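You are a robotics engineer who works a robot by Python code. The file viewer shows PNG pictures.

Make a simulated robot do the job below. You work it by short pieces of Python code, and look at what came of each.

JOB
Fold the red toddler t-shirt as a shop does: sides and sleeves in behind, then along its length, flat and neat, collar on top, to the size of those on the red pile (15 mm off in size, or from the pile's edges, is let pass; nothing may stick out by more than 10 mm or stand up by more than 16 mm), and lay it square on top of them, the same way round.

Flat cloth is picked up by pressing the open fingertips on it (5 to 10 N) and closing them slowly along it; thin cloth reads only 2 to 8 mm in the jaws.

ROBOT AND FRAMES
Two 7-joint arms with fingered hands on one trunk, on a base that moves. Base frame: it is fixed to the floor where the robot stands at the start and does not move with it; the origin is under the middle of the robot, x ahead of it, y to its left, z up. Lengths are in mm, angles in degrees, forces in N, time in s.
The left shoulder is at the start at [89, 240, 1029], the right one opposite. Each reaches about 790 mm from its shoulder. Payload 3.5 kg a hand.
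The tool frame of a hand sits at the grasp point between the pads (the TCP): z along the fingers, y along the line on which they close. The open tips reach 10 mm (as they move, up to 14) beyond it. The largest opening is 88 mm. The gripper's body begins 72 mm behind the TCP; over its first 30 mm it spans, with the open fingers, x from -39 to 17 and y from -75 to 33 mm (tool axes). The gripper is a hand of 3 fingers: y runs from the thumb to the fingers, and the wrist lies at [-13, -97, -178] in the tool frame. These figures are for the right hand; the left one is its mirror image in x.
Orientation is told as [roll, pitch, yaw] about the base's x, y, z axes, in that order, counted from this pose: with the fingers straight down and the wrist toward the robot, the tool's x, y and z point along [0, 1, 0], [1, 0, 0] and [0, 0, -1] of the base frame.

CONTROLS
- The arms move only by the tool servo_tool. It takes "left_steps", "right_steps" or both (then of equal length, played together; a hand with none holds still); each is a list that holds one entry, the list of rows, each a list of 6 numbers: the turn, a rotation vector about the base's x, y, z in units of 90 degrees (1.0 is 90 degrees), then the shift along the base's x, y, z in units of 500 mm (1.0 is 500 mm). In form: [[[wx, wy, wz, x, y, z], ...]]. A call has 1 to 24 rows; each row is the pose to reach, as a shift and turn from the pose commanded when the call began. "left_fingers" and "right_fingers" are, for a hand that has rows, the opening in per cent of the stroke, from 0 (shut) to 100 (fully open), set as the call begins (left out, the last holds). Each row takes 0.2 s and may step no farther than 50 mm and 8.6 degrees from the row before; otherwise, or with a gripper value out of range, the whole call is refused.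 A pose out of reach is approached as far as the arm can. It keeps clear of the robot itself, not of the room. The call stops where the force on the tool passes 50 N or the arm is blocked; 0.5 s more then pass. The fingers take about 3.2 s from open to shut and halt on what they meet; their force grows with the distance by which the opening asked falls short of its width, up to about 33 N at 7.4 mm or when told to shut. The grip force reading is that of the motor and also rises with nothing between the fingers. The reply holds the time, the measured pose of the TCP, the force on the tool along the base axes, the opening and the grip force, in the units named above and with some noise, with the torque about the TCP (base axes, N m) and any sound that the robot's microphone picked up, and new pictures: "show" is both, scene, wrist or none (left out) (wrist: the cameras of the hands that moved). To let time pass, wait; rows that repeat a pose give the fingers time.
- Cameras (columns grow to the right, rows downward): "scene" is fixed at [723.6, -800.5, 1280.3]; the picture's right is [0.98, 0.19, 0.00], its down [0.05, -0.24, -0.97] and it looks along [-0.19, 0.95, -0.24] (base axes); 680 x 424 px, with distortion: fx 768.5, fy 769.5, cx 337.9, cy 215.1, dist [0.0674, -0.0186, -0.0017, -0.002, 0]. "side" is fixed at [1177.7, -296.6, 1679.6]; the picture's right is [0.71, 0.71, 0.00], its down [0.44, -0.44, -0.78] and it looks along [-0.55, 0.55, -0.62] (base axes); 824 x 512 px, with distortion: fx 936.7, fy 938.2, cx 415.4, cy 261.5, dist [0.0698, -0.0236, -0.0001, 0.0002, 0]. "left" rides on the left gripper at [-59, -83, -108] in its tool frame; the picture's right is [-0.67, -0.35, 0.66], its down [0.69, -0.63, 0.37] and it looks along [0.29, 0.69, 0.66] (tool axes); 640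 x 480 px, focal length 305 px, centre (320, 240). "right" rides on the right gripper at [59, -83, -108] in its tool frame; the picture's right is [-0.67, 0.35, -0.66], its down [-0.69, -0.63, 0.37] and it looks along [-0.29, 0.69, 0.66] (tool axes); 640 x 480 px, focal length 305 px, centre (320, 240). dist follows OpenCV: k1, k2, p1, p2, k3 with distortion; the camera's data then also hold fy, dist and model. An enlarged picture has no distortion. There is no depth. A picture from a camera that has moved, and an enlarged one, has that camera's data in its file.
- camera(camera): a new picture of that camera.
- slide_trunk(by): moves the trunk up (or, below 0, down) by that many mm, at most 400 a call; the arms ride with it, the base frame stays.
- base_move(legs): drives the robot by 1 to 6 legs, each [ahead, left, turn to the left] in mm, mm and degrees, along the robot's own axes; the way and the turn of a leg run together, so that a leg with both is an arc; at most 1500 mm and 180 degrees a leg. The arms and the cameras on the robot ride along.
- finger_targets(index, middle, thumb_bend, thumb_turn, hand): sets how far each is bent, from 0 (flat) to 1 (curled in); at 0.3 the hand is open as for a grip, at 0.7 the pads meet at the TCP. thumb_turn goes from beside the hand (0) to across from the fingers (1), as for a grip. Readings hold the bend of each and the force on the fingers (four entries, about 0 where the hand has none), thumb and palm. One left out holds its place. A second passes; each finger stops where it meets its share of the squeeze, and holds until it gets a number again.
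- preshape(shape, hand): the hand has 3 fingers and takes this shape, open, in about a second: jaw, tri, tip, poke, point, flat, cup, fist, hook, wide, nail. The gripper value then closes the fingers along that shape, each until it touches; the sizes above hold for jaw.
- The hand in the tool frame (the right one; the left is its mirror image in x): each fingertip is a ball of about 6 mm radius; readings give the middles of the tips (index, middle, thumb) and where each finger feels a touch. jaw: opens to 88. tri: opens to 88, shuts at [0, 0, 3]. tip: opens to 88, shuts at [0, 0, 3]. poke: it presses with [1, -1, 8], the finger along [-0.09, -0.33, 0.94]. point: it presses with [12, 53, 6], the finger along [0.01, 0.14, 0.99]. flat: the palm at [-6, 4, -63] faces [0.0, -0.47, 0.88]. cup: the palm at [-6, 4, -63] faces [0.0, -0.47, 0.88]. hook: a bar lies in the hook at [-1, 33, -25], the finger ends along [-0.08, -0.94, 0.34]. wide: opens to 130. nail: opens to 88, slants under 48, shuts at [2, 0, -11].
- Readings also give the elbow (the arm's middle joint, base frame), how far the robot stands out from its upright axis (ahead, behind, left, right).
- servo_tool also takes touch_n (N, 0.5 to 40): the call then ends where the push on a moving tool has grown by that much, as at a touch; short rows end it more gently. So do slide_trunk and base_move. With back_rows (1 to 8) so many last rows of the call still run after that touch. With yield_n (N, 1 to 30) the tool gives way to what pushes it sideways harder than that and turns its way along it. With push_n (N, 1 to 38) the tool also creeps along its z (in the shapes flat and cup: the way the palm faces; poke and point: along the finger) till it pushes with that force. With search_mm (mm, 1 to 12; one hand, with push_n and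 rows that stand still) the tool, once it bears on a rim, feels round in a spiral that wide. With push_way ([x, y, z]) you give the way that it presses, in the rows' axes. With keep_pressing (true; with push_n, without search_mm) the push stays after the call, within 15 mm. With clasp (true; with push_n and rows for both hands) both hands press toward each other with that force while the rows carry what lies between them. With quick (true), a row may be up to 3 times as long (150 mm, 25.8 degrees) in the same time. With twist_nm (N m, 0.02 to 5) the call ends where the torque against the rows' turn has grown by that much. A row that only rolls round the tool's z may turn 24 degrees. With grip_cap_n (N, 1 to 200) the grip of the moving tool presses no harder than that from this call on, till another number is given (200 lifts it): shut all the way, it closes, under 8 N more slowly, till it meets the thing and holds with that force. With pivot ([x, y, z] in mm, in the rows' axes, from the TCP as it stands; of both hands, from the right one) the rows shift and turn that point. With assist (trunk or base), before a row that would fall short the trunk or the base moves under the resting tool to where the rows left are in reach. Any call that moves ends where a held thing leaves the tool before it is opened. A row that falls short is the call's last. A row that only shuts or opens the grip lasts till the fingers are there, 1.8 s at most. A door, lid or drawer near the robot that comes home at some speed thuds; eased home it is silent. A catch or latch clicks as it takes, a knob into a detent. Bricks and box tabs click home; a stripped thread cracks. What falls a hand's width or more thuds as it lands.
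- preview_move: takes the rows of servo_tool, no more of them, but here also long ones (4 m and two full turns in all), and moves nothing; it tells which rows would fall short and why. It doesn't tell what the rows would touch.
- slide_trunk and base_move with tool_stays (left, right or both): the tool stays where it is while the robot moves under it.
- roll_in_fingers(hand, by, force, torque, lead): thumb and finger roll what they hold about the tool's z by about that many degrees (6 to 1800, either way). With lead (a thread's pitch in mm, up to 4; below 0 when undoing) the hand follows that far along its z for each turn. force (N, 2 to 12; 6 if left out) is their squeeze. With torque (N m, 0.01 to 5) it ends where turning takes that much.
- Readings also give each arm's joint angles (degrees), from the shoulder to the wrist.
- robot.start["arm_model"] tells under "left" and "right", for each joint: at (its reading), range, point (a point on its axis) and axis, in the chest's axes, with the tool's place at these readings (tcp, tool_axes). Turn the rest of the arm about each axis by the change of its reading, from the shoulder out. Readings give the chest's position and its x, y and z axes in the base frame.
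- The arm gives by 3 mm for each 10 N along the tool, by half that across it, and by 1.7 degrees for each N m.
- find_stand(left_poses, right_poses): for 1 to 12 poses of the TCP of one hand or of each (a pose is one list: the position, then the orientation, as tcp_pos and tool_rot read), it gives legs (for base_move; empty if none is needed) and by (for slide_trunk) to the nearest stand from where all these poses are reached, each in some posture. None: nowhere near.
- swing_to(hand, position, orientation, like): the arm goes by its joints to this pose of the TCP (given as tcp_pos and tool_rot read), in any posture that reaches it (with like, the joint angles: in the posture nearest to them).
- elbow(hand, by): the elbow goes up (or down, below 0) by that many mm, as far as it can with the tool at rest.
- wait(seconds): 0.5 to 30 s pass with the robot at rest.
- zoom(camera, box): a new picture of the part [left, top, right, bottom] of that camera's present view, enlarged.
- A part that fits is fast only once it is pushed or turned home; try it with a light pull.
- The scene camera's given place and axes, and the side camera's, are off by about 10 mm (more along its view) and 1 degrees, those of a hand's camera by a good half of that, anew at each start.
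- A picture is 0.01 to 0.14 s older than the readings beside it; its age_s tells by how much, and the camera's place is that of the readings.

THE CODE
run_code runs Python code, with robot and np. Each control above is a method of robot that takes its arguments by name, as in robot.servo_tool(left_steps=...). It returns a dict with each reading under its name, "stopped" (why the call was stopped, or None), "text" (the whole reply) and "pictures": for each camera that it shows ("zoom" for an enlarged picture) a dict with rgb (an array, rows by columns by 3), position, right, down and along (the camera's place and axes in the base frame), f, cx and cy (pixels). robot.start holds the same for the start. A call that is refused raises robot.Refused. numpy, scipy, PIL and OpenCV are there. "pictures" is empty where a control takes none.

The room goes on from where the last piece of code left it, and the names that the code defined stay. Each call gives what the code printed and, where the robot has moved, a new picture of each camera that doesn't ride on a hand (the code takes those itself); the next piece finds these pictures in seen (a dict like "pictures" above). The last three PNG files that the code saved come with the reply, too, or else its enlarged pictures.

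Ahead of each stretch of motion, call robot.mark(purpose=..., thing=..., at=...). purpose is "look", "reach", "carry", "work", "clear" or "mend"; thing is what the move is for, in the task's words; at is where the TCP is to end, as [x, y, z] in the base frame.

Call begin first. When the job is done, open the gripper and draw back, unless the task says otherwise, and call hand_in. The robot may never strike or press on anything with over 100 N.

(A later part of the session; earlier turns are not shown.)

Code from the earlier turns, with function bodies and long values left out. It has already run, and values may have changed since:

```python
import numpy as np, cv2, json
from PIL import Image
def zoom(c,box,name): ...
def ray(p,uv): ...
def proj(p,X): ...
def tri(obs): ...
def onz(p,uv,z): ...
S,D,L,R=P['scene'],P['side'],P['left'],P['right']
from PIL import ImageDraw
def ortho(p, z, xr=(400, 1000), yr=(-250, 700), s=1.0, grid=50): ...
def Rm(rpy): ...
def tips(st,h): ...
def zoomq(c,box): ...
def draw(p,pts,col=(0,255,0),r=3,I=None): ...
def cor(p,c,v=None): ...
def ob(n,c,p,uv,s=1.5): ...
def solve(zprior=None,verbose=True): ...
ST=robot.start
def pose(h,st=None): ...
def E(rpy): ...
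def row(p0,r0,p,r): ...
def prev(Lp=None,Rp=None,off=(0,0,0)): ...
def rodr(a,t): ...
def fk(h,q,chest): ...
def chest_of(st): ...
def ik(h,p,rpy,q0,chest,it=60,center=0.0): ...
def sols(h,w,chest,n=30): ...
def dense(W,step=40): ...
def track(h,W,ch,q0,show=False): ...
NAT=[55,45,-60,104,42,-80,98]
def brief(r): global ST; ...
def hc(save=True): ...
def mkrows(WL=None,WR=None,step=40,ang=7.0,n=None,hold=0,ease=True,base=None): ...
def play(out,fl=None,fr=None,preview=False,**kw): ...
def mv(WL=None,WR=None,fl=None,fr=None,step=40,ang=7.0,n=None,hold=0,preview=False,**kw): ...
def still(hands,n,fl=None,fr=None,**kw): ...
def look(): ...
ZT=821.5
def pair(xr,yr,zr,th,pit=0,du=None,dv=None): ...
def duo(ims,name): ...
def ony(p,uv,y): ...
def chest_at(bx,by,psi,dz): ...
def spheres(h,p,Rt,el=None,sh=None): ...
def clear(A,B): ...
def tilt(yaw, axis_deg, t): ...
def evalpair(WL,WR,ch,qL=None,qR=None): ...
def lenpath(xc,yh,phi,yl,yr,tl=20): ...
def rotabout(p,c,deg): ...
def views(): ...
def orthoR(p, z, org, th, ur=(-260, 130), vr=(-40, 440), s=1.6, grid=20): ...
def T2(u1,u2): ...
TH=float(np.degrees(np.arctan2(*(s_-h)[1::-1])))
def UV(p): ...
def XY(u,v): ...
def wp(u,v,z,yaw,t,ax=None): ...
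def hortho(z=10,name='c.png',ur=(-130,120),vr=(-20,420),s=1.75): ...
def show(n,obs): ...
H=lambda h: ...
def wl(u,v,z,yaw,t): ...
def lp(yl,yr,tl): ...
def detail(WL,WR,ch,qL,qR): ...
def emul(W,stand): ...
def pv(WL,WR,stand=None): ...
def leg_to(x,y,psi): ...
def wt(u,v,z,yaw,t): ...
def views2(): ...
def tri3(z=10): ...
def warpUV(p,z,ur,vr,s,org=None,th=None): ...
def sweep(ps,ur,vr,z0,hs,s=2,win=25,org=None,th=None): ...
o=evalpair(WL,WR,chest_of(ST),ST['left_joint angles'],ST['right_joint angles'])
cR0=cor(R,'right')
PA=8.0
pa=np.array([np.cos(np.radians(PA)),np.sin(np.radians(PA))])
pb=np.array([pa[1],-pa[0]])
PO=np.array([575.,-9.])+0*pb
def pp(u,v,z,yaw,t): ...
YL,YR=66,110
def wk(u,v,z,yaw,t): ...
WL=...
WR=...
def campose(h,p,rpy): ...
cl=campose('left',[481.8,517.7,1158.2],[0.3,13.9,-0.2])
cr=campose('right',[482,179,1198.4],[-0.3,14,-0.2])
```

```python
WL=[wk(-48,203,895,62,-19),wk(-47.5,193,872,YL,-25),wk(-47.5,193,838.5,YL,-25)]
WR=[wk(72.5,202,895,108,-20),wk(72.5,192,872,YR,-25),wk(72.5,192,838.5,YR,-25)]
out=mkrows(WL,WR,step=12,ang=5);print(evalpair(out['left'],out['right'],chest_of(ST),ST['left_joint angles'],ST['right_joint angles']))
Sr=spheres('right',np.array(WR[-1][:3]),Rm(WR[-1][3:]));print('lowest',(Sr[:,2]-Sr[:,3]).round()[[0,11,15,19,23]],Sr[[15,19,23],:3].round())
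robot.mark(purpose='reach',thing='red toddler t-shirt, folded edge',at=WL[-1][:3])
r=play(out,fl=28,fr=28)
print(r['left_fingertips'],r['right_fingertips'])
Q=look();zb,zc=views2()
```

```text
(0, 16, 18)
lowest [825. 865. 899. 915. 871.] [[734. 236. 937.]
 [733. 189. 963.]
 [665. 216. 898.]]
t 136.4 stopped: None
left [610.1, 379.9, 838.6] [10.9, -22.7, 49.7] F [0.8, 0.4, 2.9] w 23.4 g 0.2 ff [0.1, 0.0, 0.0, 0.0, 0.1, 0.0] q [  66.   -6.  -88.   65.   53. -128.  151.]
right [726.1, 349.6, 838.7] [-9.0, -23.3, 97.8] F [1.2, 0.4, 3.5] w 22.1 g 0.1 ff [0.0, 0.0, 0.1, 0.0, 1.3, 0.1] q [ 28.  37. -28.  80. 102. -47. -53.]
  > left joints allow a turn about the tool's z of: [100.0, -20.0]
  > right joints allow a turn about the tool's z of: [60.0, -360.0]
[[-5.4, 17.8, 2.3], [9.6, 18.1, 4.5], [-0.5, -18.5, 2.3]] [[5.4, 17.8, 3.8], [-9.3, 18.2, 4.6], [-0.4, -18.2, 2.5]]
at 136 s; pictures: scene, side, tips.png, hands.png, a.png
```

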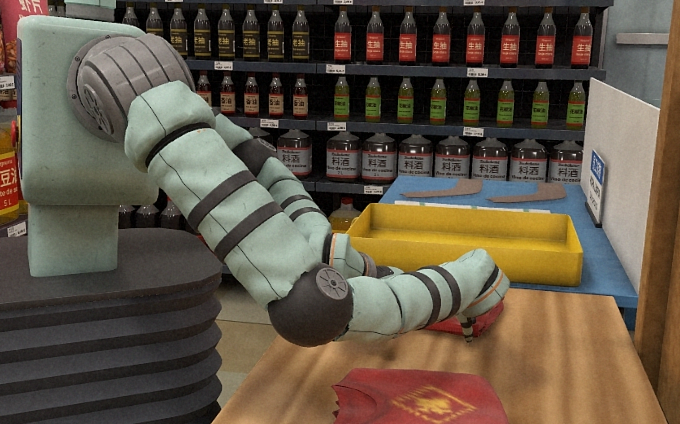

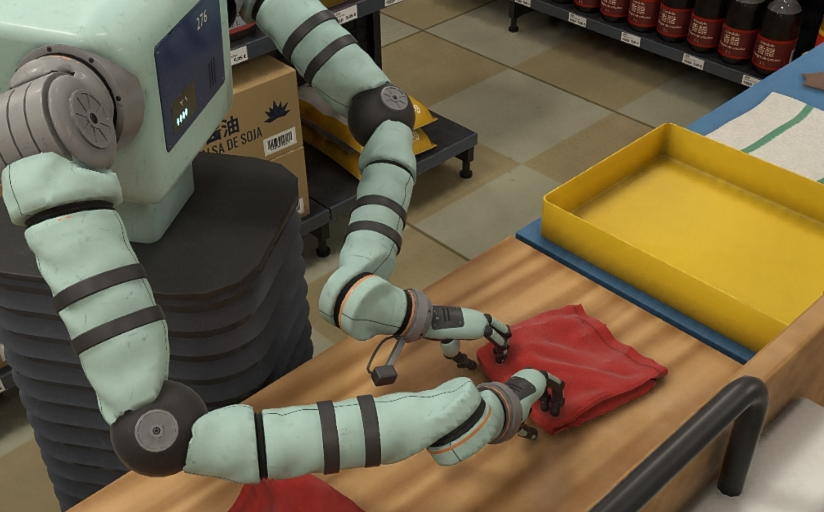

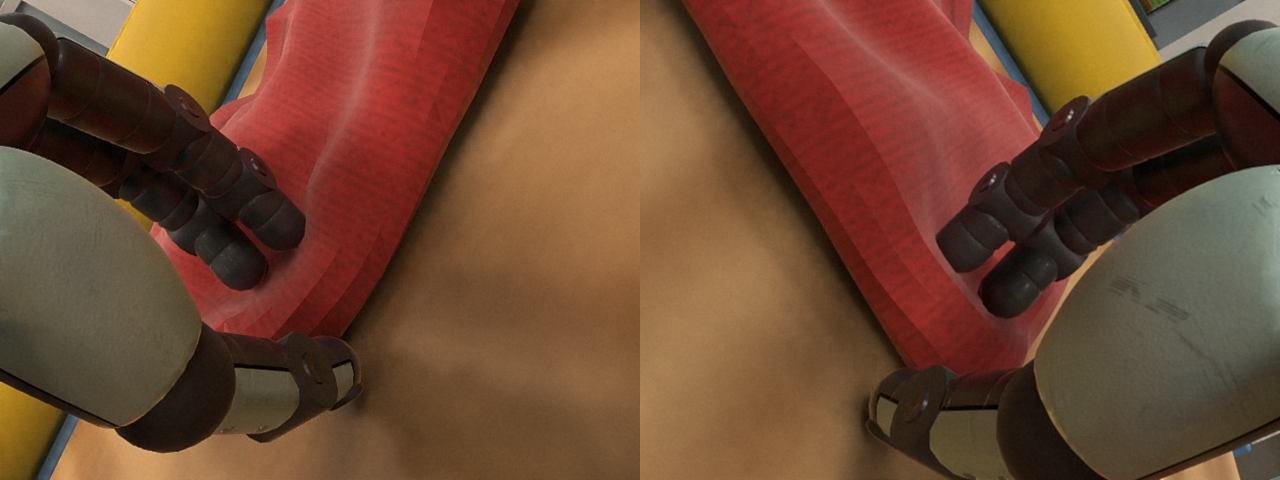

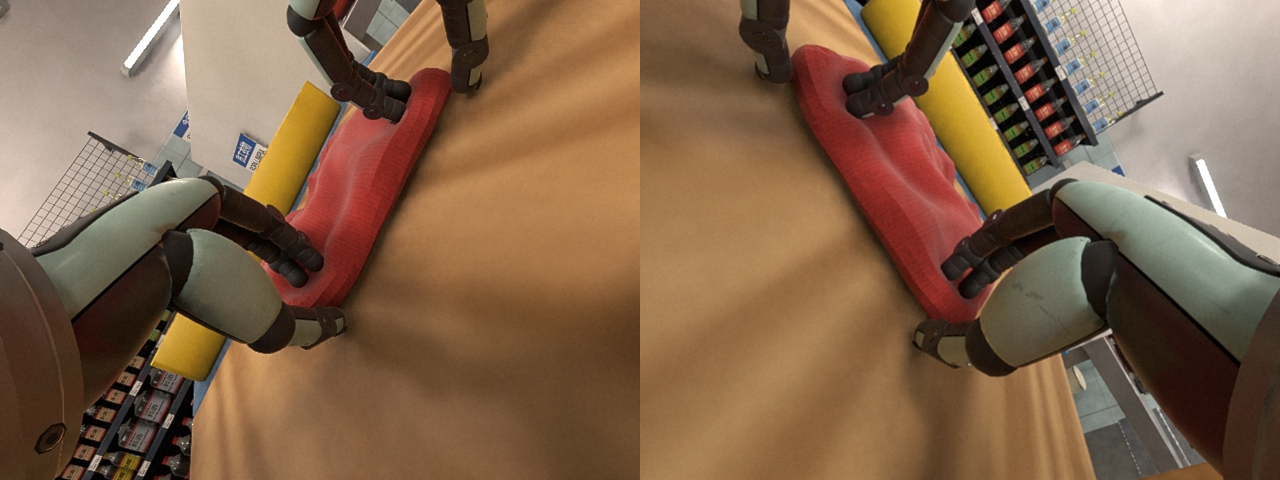

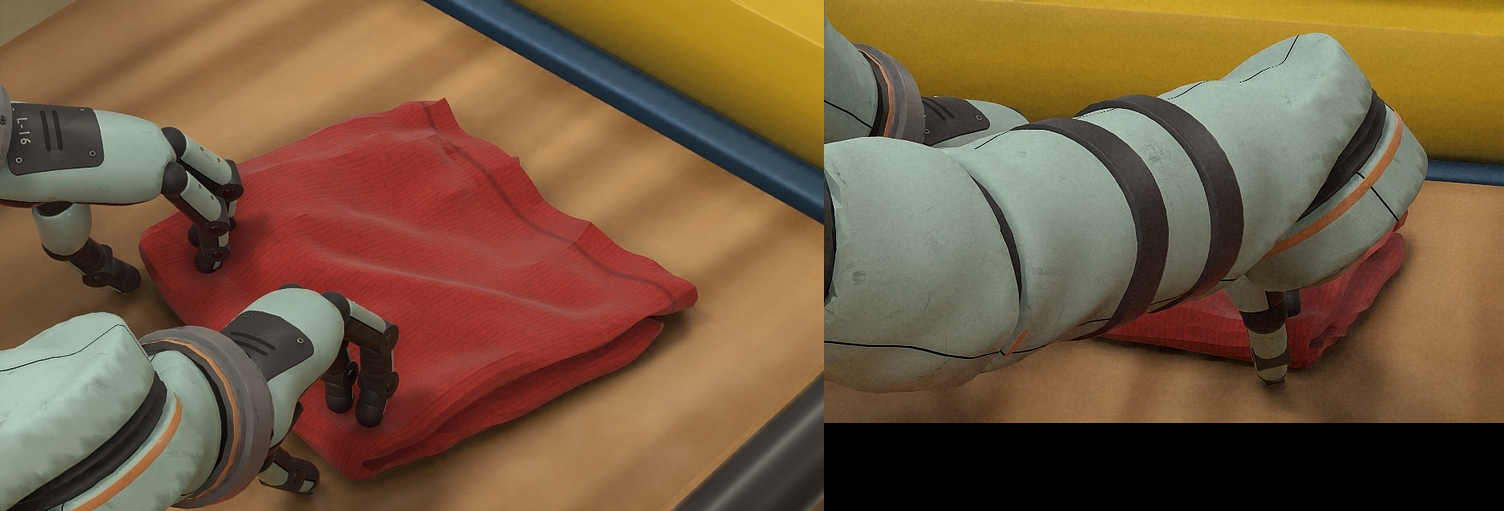

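```python
robot.mark(purpose='work',thing='red toddler t-shirt, pinch the folded edge',at=wk(-47.5,200,837,0,0)[:3])
A=[(2,0),(4.5,-0.8),(6.5,-1.8),(7.5,-2.5),(7.5,-2.5),(7.5,-2.5),(7.5,-2.5)]
r=play({'left':np.array([wk(-47.5+d*0.2,193+d,838.6+z,YL,-25) for d,z in A]),'right':np.array([wk(72.5-d*0.2,192+d,838.7+z,YR,-25) for d,z in A])},fl=0,fr=0,grip_cap_n=15)
print(r['left_fingertips'],r['right_fingertips'])
Q=look();zb,zc=views2()
```

```text
t 138.3 stopped: None
left [612.9, 385.9, 837.2] [10.9, -22.7, 50.2] F [0.5, -0.8, 3.7] w 0.0 g 15.0 ff [0.1, 0.0, 0.1, 0.0, 0.1, 0.1] q [  66.   -6.  -88.   64.   52. -126.  150.]
right [726.3, 356.5, 837.8] [-9.0, -23.4, 97.8] F [0.1, 0.3, 6.7] w 0.0 g 14.7 ff [0.1, 0.0, 0.1, 0.0, 0.1, 0.1] q [ 29.  36. -28.  79. 102. -47. -53.]
  > left joints allow a turn about the tool's z of: [100.0, -20.0]
  > right joints allow a turn about the tool's z of: [60.0, -210.0]
[[-6.4, 1.7, 3.0], [10.7, -0.4, 4.2], [-0.5, -8.1, 4.3]] [[5.9, 3.6, 3.8], [-9.4, 3.6, 3.9], [0.9, -8.7, 3.4]]
at 139 s; pictures: scene, side, tips.png, hands.png, a.png
```

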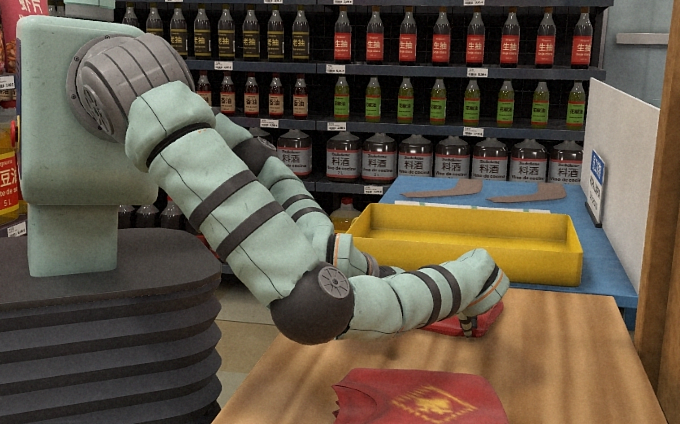

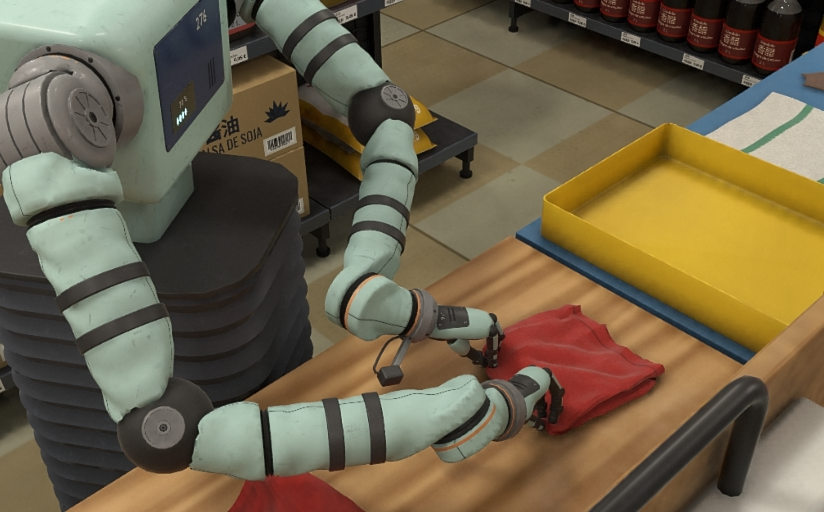

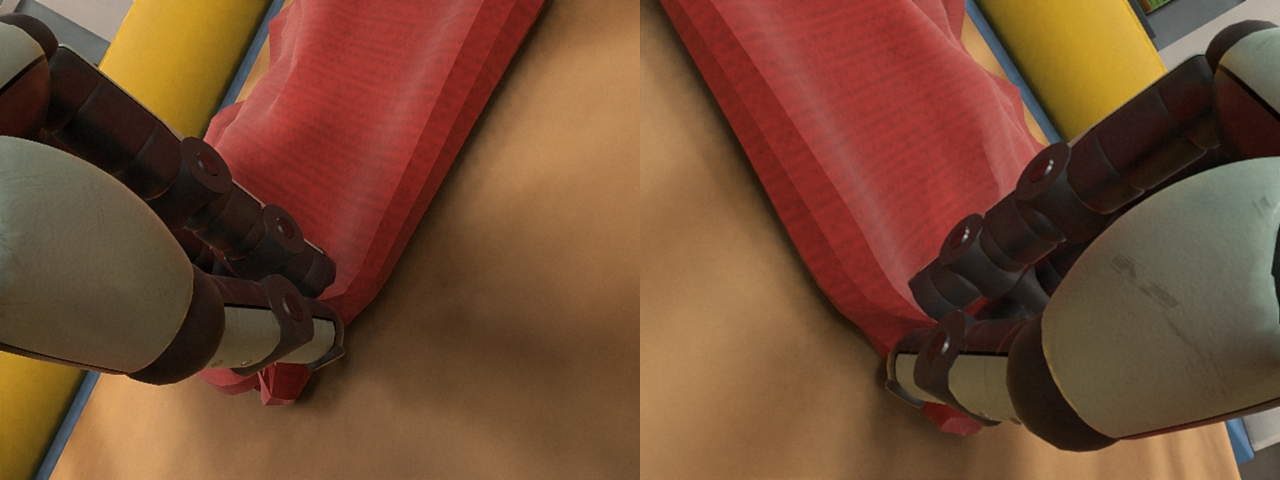

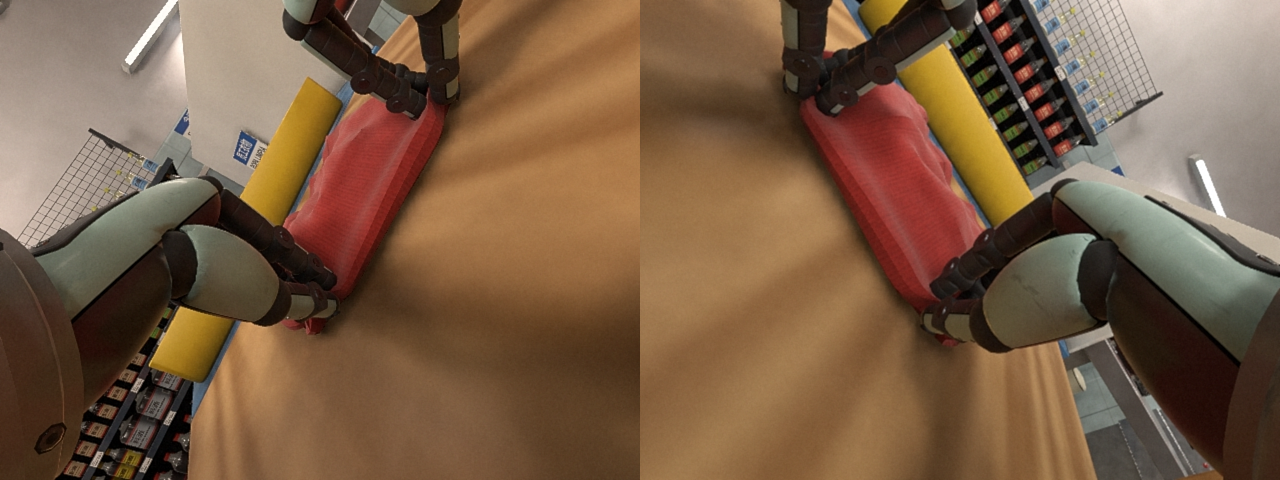

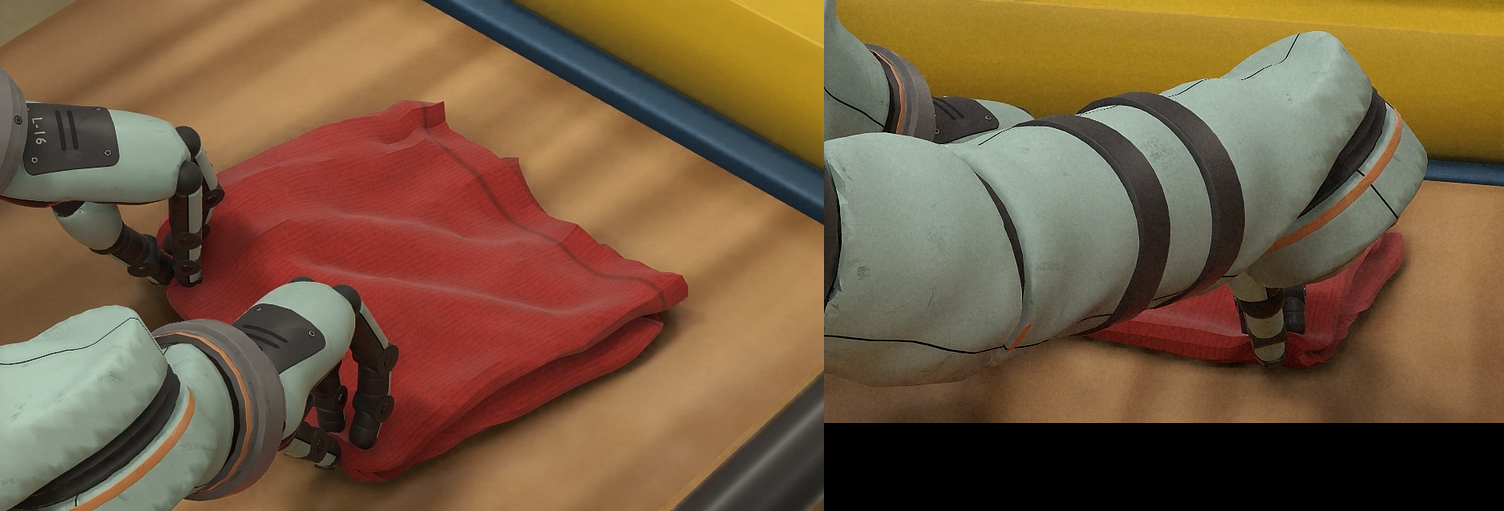

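```python
UL,UR=-46.5,71.5
A=[(202,852,-24),(212,885,-20),(230,930,-14)]
WL=[wk(UL,v+0.5,z,YL,t) for v,z,t in A];WR=[wk(UR,v-0.5,z,YR,t) for v,z,t in A]
robot.mark(purpose='carry',thing='folded red toddler t-shirt',at=pp(-60,195,895,0,0)[:3])
r=mv(WL,WR,step=14)
print(r['left_fingertips'],r['right_fingertips'])
Q=look();zb,zc=views2()
```

```text
t 142.4 stopped: None
left [619.7, 415.2, 928.3] [5.5, -12.7, 51.5] F [1.6, -1.4, -1.2] w 0.0 g 15.1 ff [0.0, 0.0, 0.1, 0.0, 0.0, 0.0] q [  70.    7.  -73.   84.   66. -134.  146.]
right [735.1, 386.8, 928.0] [-4.9, -13.1, 96.8] F [0.8, 2.1, 2.1] w 0.0 g 15.2 ff [0.0, 0.0, 0.0, 0.0, 0.1, 0.0] q [ 46.  42. -36.  84.  96. -59. -21.]
  > left joints allow a turn about the tool's z of: [180.0, -30.0]
  > right joints allow a turn about the tool's z of: [70.0, -100.0]
[[-6.6, 2.3, 3.8], [10.7, -0.4, 4.2], [0.1, -7.6, 3.7]] [[6.5, 3.4, 5.2], [-9.9, 3.5, 4.1], [0.9, -8.7, 3.4]]
at 142 s; pictures: scene, side, tips.png, hands.png, a.png
```

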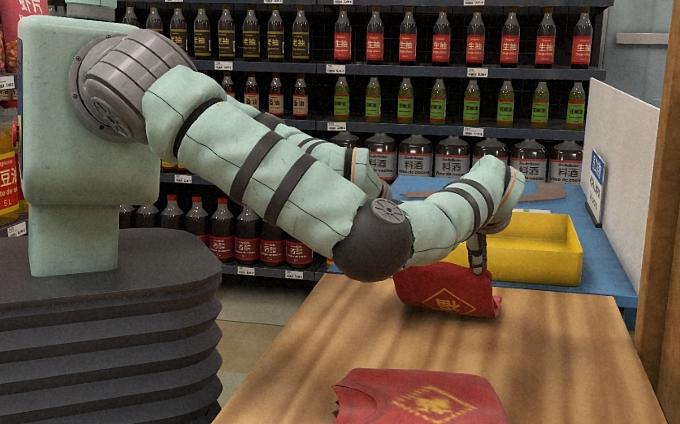

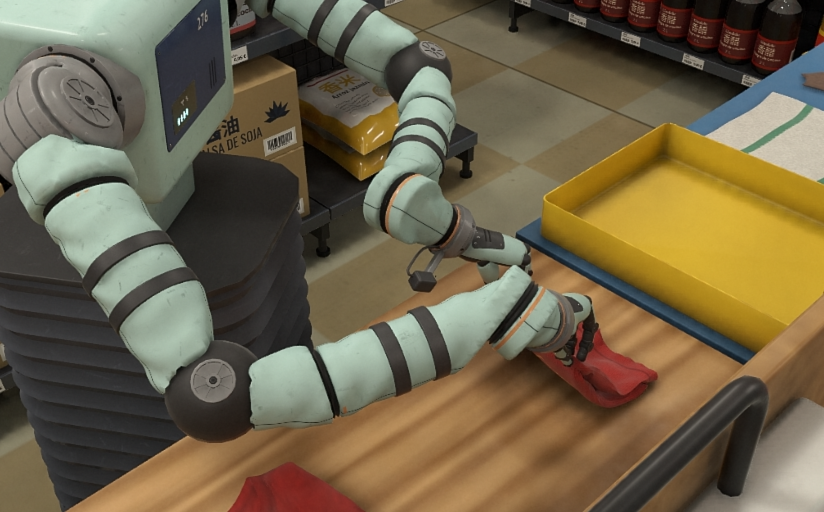

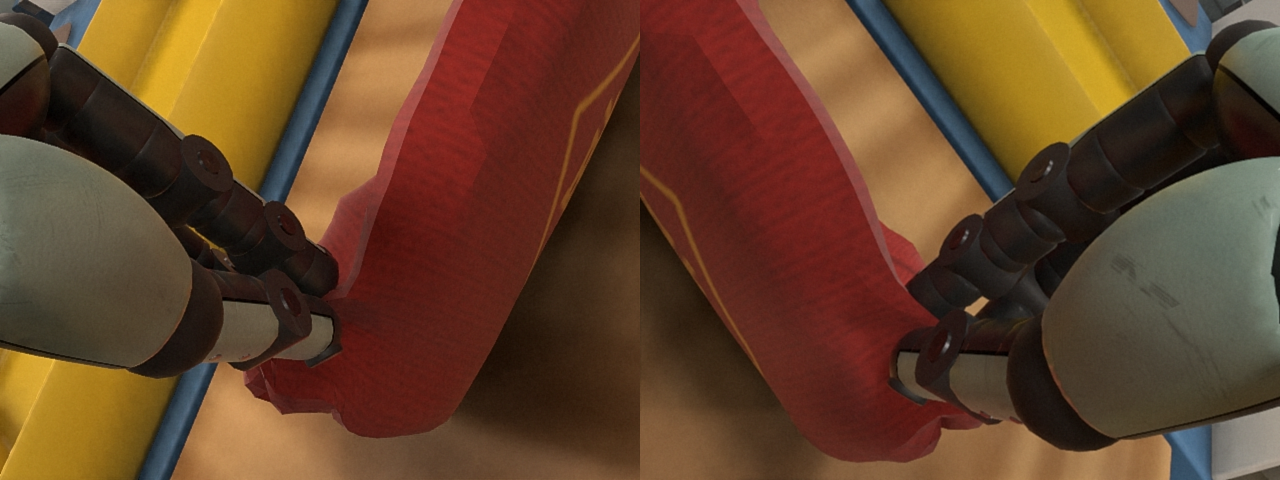

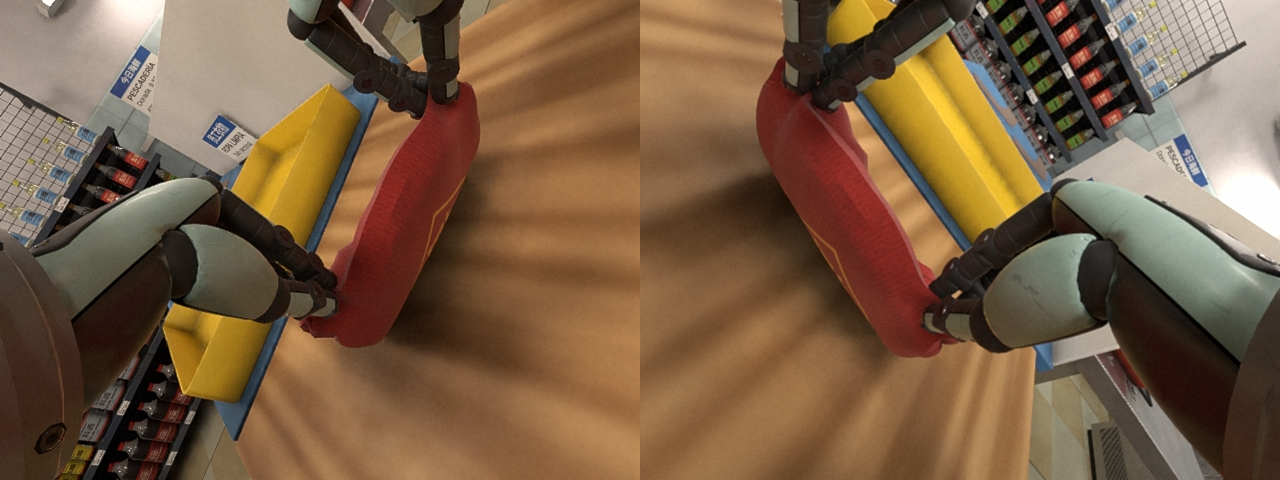

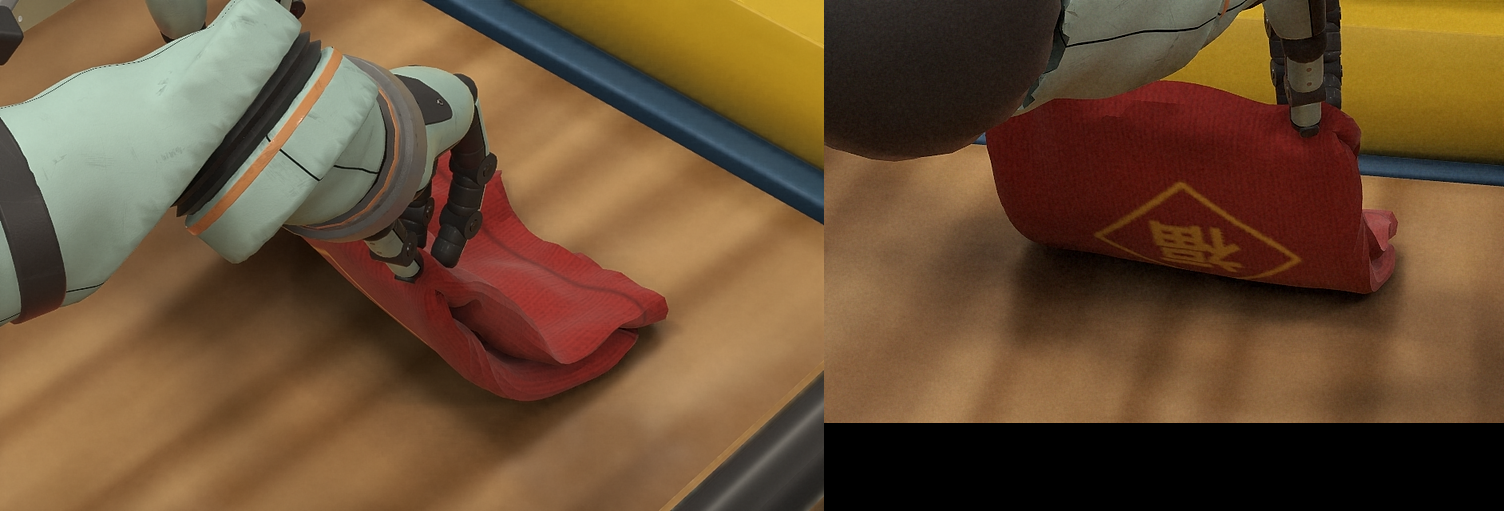

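```python
SEP=119.0
def two(cx,cy,z,a,t,sep=None):
    sep=SEP if sep is None else sep
    d=np.array([np.cos(np.radians(a)),np.sin(np.radians(a))]);n=np.array([d[1],-d[0]]);c=np.array([cx,cy])
    return list(c-n*sep/2)+[z]+tilt(a+YL-90,a,t),list(c+n*sep/2)+[z]+tilt(a+YR-90,a,t)
c0=(pose('left')[0]+pose('right')[0])/2;print(c0)
W=[two(*XY(12.5,258),990,76,-6),two(*XY(8,272),1055,73,0),two(625,410,1100,58,4),two(548,360,1118,41,8)]
out=mkrows([w[0] for w in W],[w[1] for w in W],step=17,ang=4)
o=evalpair(out['left'],out['right'],chest_of(ST),ST['left_joint angles'],ST['right_joint angles']);print(o,len(out['left']))
pv([w[0] for w in W],[w[1] for w in W])
if o[0]<2 and o[2]>12:
    r=play(out)
    print(r['left_fingertips'],r['right_fingertips'])
    Q=look()
    zb=zoomq('side',[380,110,680,380]);zc=zoomq('scene',[280,110,500,310]);duo([zb['rgb'],zc['rgb']],'a.png');zb=cor(zb,'side');zc=cor(zc,'scene')
```

```text
[677.4  401.   928.15]
(0, 17, 16) 24
['every row is in reach']
t 147.7 stopped: None
left [509.5, 405.8, 1118.2] [-3.3, 7.2, 16.8] F [2.6, -2.2, 1.2] w 0.0 g 15.2 ff [0.0, 0.0, 0.0, 0.0, 0.0, 0.0] q [  78.   32.  -45.  120.  112. -136.  124.]
right [587.6, 315.0, 1118.2] [2.8, 7.2, 61.6] F [-0.6, 0.7, 0.4] w 0.0 g 15.2 ff [0.0, 0.1, 0.0, 0.0, 0.0, 0.1] q [ 81.  67. -55. 128. 108. -93.  82.]
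  > left joints allow a turn about the tool's z of: [120.0, -80.0]
  > right joints allow a turn about the tool's z of: [90.0, -90.0]
[[-6.0, 2.4, 3.2], [11.5, -1.2, 3.8], [0.1, -7.6, 3.7]] [[6.5, 3.4, 5.2], [-9.9, 3.5, 4.1], [-0.3, -9.9, 2.9]]
at 149 s; pictures: scene, side, tips.png, hands.png, a.png
```

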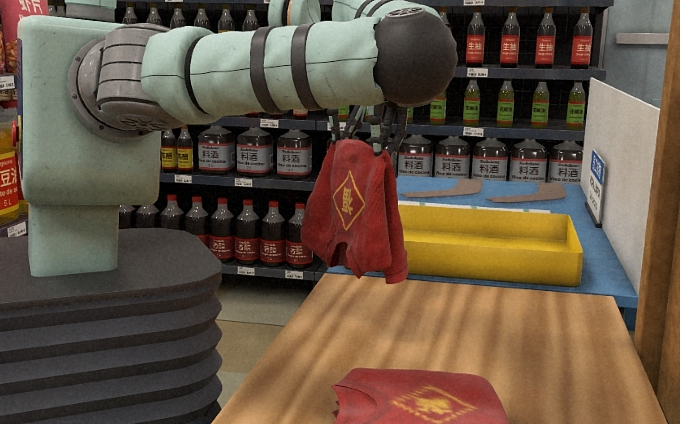

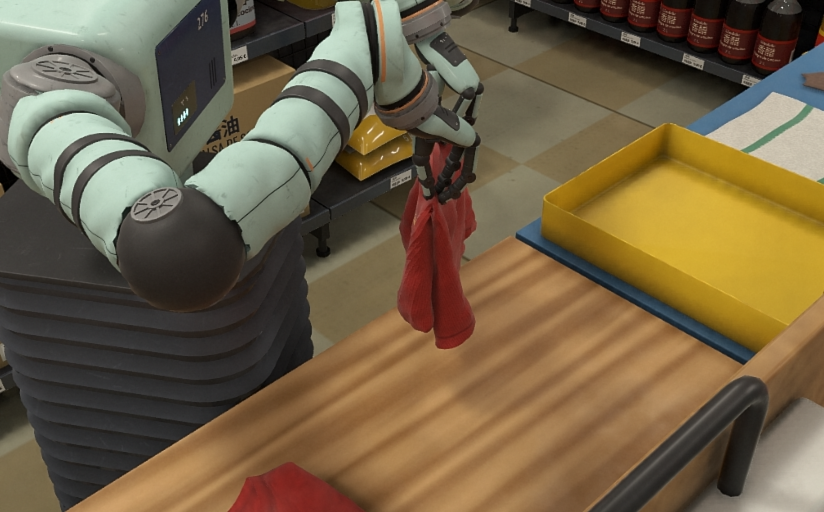

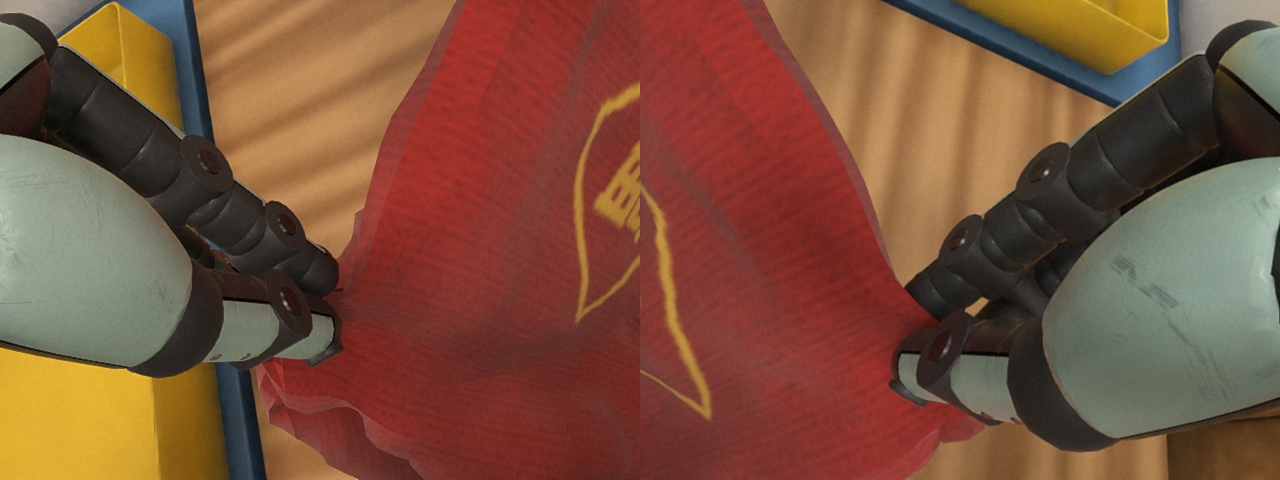

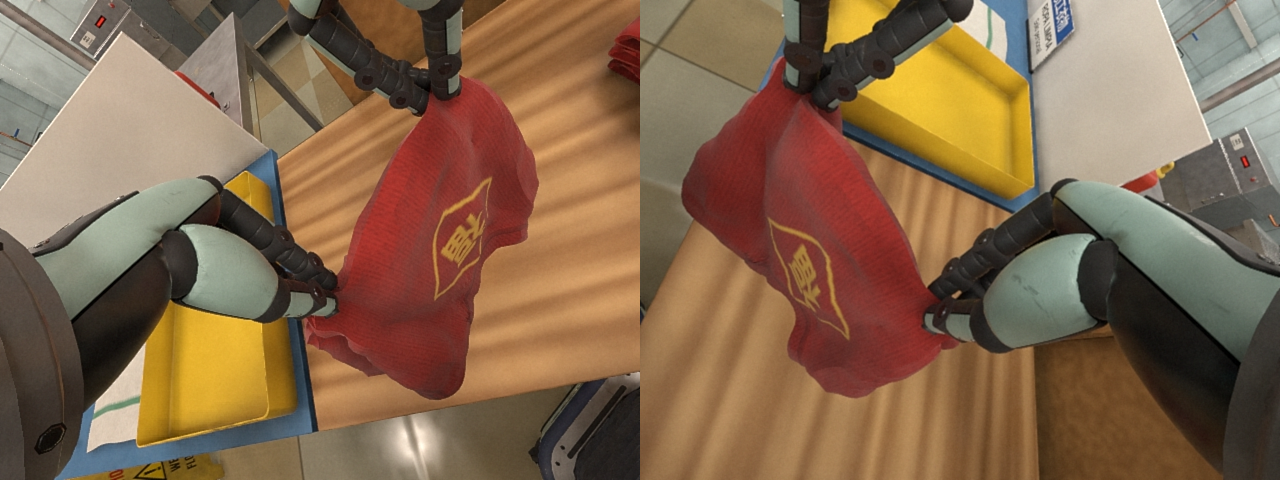

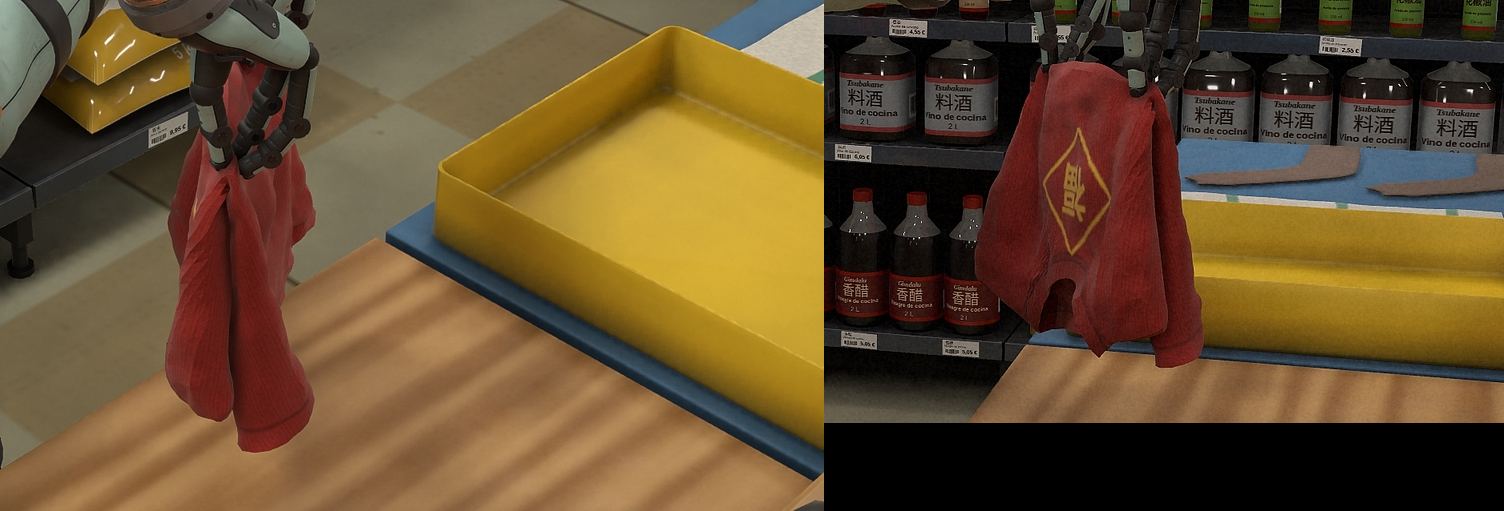

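```python
za=zoomq('left',[290,60,570,410]);zr=zoomq('right',[30,60,330,410]);duo([za['rgb'],zr['rgb']],'b.png');za=cor(za,'left');zr=cor(zr,'right')
zc=zoomq('scene',[285,130,425,295]);zb=zoomq('side',[370,180,500,360]);duo([zb['rgb'],zc['rgb']],'a.png');zb=cor(zb,'side');zc=cor(zc,'scene')
cc=(pose('left')[0]+pose('right')[0])/2;d41=np.array([np.cos(np.radians(41)),np.sin(np.radians(41)),0]);n41=np.array([d41[1],-d41[0],0])
def orthoV(p,c,d,off=0,s=2.0,ur=(-130,130),hr=(-230,30)):
    n=np.array([d[1],-d[0],0]);Hh,U=np.meshgrid(np.arange(hr[1],hr[0],-1/s),np.arange(ur[0],ur[1],1/s),indexing='ij')
    X=c+U[...,None]*n+Hh[...,None]*np.array([0,0,1.])+off*d;uv=proj(p,X).astype(np.float32)
    I=Image.fromarray(cv2.remap(p['rgb'],uv[...,0],uv[...,1],cv2.INTER_CUBIC));dr=ImageDraw.Draw(I,'RGBA')
    for x in range(-220,30,20): r_=(hr[1]-x)*s;dr.line([(0,r_),(I.width,r_)],fill=(255,255,255,60));dr.text((2,r_-10),str(x),fill='white')
    for y in range(-120,130,20): c_=(y-ur[0])*s;dr.line([(c_,0),(c_,I.height)],fill=(255,255,255,60));dr.text((c_+2,2),str(y),fill='white')
    return I
duo([orthoV(p,cc,d41,-20) for p in (za,zr,zc)],'c.png')
```

```text
at 153 s; pictures: b.png, a.png, c.png
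```

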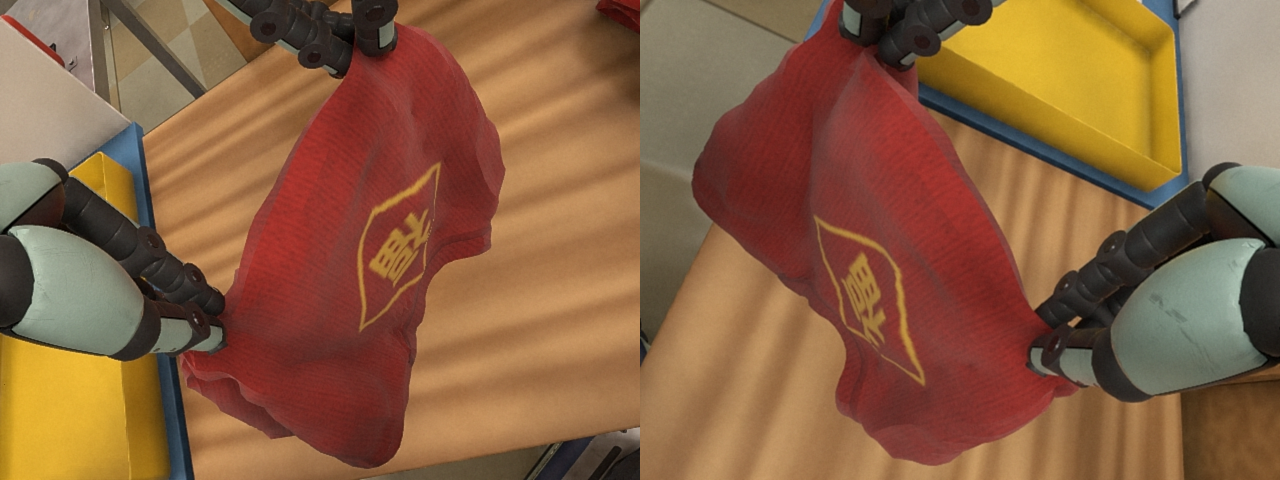

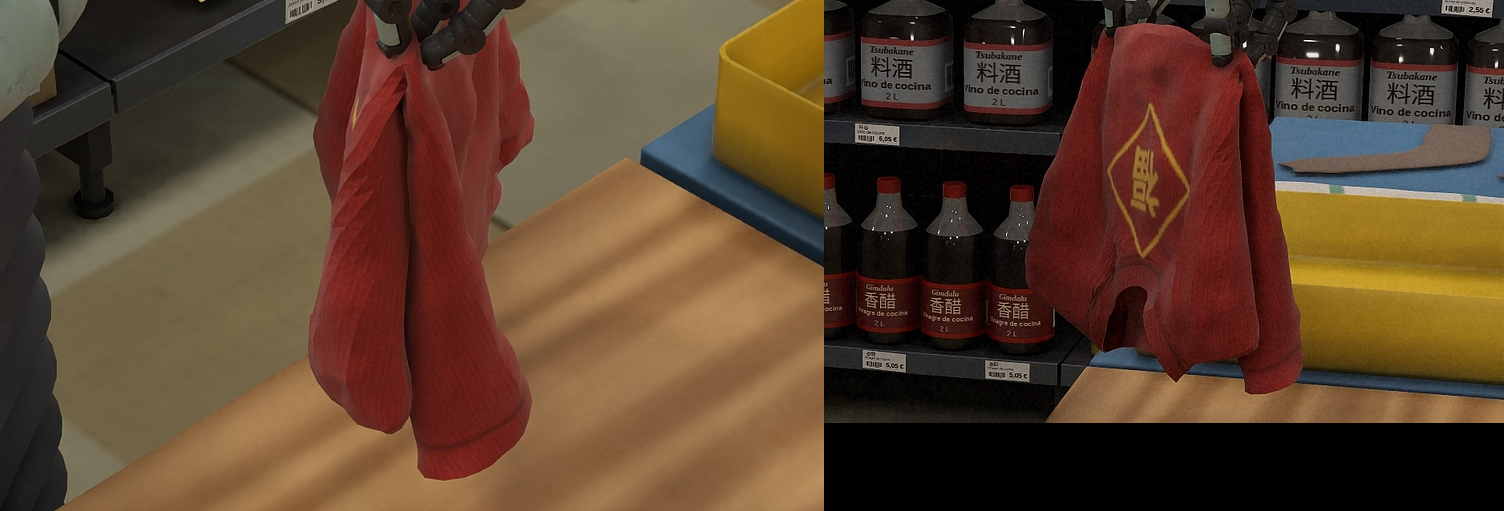

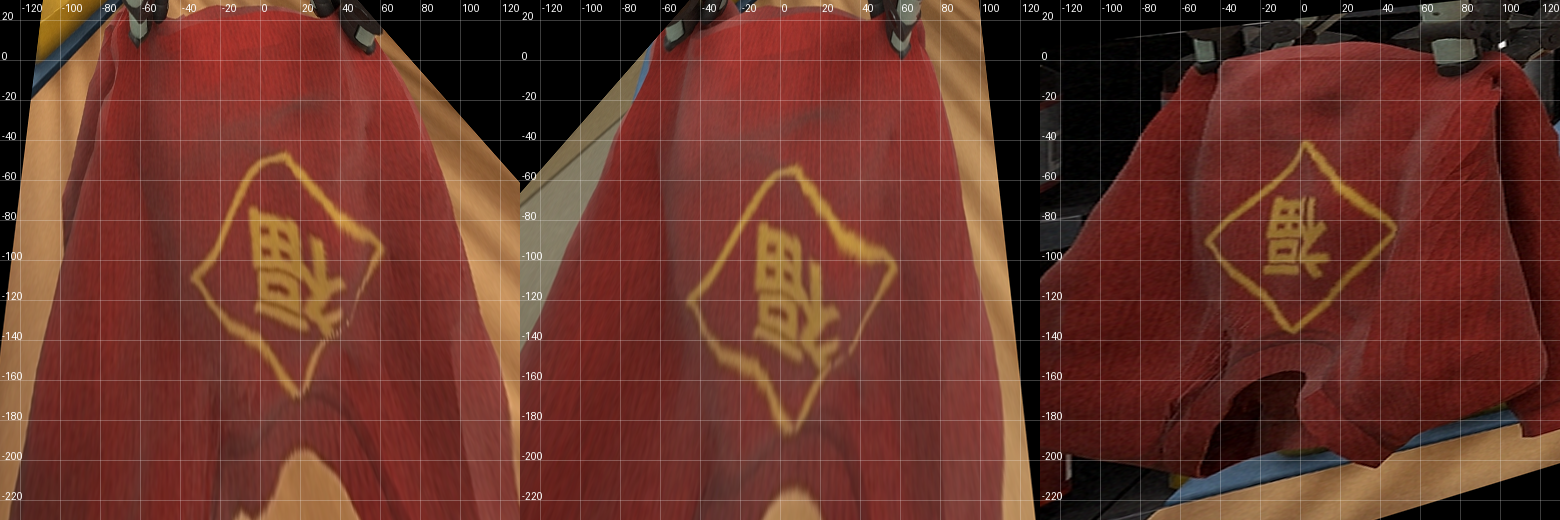

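```python
def showh(n,obs):
    X,e=tri(obs);d=X-cc;print(n,'side %.0f ahead %.0f z %.0f'%(d@n41,d@d41,d[2]),e)
showh('logo bottom',[(za,(370,212)),(zr,(886-640,244)),(zc,(1151-824,103))])
showh('logo L',[(za,(361,330)),(zr,(815-640,216)),(zc,(1109-824,172))])
showh('logo R',[(za,(440,163)),(zr,(925-640,385)),(zc,(1189-824,188))])
showh('logo top',[(za,(424,266)),(zr,(847-640,323)),(zc,(1143-824,257))])
showh('fold top centre',[(za,(268,186)),(zr,(972-640,176)),(zc,(1160-824,25))])
showh('hem R corner',[(zb,(440,479)),(zc,(1262-824,392))])
showh('hem R outer',[(zb,(529,430)),(zc,(1301-824,372))])
showh('shoulder R',[(zb,(400,432)),(zc,(1252-824,350))])
showh('neck R',[(za,(490,250)),(zr,(840-640,408)),(zc,(1175-824,381))])
showh('shoulder L',[(za,(372,466)),(zr,(695-640,190)),(zc,(1028-824,275))])
```

```text
logo bottom side 5 ahead -23 z -38 [3.9, 5.4, 2.7]
logo L side -35 ahead -27 z -88 [0.5, 1.3, 0.9]
logo R side 56 ahead -25 z -81 [0.8, 0.8, 0.1]
logo top side 13 ahead -29 z -130 [2.7, 2.5, 0.9]
fold top centre side -5 ahead -6 z 5 [2.8, 3.5, 3.4]
hem R corner side 89 ahead 9 z -202 [2.1, 2.1]
hem R outer side 67 ahead 48 z -197 [3.0, 3.0]
shoulder R side 98 ahead -6 z -170 [0.4, 0.4]
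neck R side 55 ahead -40 z -196 [2.9, 5.8, 7.4]
shoulder L side -99 ahead -49 z -167 [4.2, 4.9, 1.4]
at 153 s; pictures: none, as the robot has not moved
```

```python
PA=7.5;pa=np.array([np.cos(np.radians(PA)),np.sin(np.radians(PA))]);pb=np.array([pa[1],-pa[0]]);PO=np.array([575.5,-2.5]);ZP=875.0
def onp(u,v,h,t,da=0): return two(*(PO+u*pb+v*pa),ZP+h,PA+da,t)
LAY=[(-50,235,24),(-45,205,25),(-22,185,25),(25,155,26),(90,112,28),(145,66,31),(178,36,33),(192,22,35)]
W=[onp(0,v,h,t) for v,h,t in LAY];WL=[w[0] for w in W];WR=[w[1] for w in W]
stand=(208,40,1)
detail(WL,WR,chest_at(*stand,181),ST['left_joint angles'],ST['right_joint angles'])
pv(WL,WR,stand)
print(np.round(emul(WL[:1],stand)),np.round(emul(WR[:1],stand)),leg_to(*stand))
```

```text
[ 518.   50. 1110.] [  78.   34.  -46.  126.  127. -131.  133.] 0 18 [347. 314.  -4.] | [ 85.  66. -58. 132. 126. -98.  91.] 0 12 | 18
[ 523.   51. 1080.] [  72.   33.  -46.  126.  123. -132.  130.] 0 18 [342. 314. -39.] | [ 80.  64. -59. 131. 120. -97.  90.] 0 13 | 18
[ 546.   54. 1060.] [  66.   31.  -44.  122.  118. -133.  125.] 0 22 [336. 314. -67.] | [ 77.  61. -59. 126. 117. -97.  87.] 0 18 | 18
[ 593.   60. 1030.] [  60.   27.  -40.  112.  111. -134.  112.] 0 30 [ 325.  306. -104.] | [ 73.  55. -60. 115. 113. -97.  79.] 0 29 | 18
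[657.  68. 987.] [  55.   19.  -32.   94.   99. -132.   92.] 0 32 [ 314.  275. -139.] | [ 71.  46. -60.  95. 109. -96.  66.] 0 49 | 18
[711.  75. 941.] [  56.   12.  -26.   74.   85. -123.   71.] 0 35 [ 315.  241. -142.] | [ 71.  35. -60.  72. 108. -95.  52.] 0 56 | 18
[744.  80. 911.] [  60.    9.  -24.   56.   79. -112.   56.] 0 32 [ 324.  220. -124.] | [ 72.  25. -59.  51. 107. -93.  40.] 0 48 | 18
[758.  82. 897.] [  65.    7.  -23.   43.   77. -106.   48.] 0 30 [ 332.  205. -103.] | [ 75.  18. -58.  35. 108. -93.  32.] 0 33 | 18
['every row is in reach']
[[ 443.  362. 1110.  -10.   22.   14.]] [[ 520.  272. 1110.    9.   22.   62.]] [-24.572010894804336, -146.80453646027806, -32.9]
at 156 s; pictures: scene, side
```

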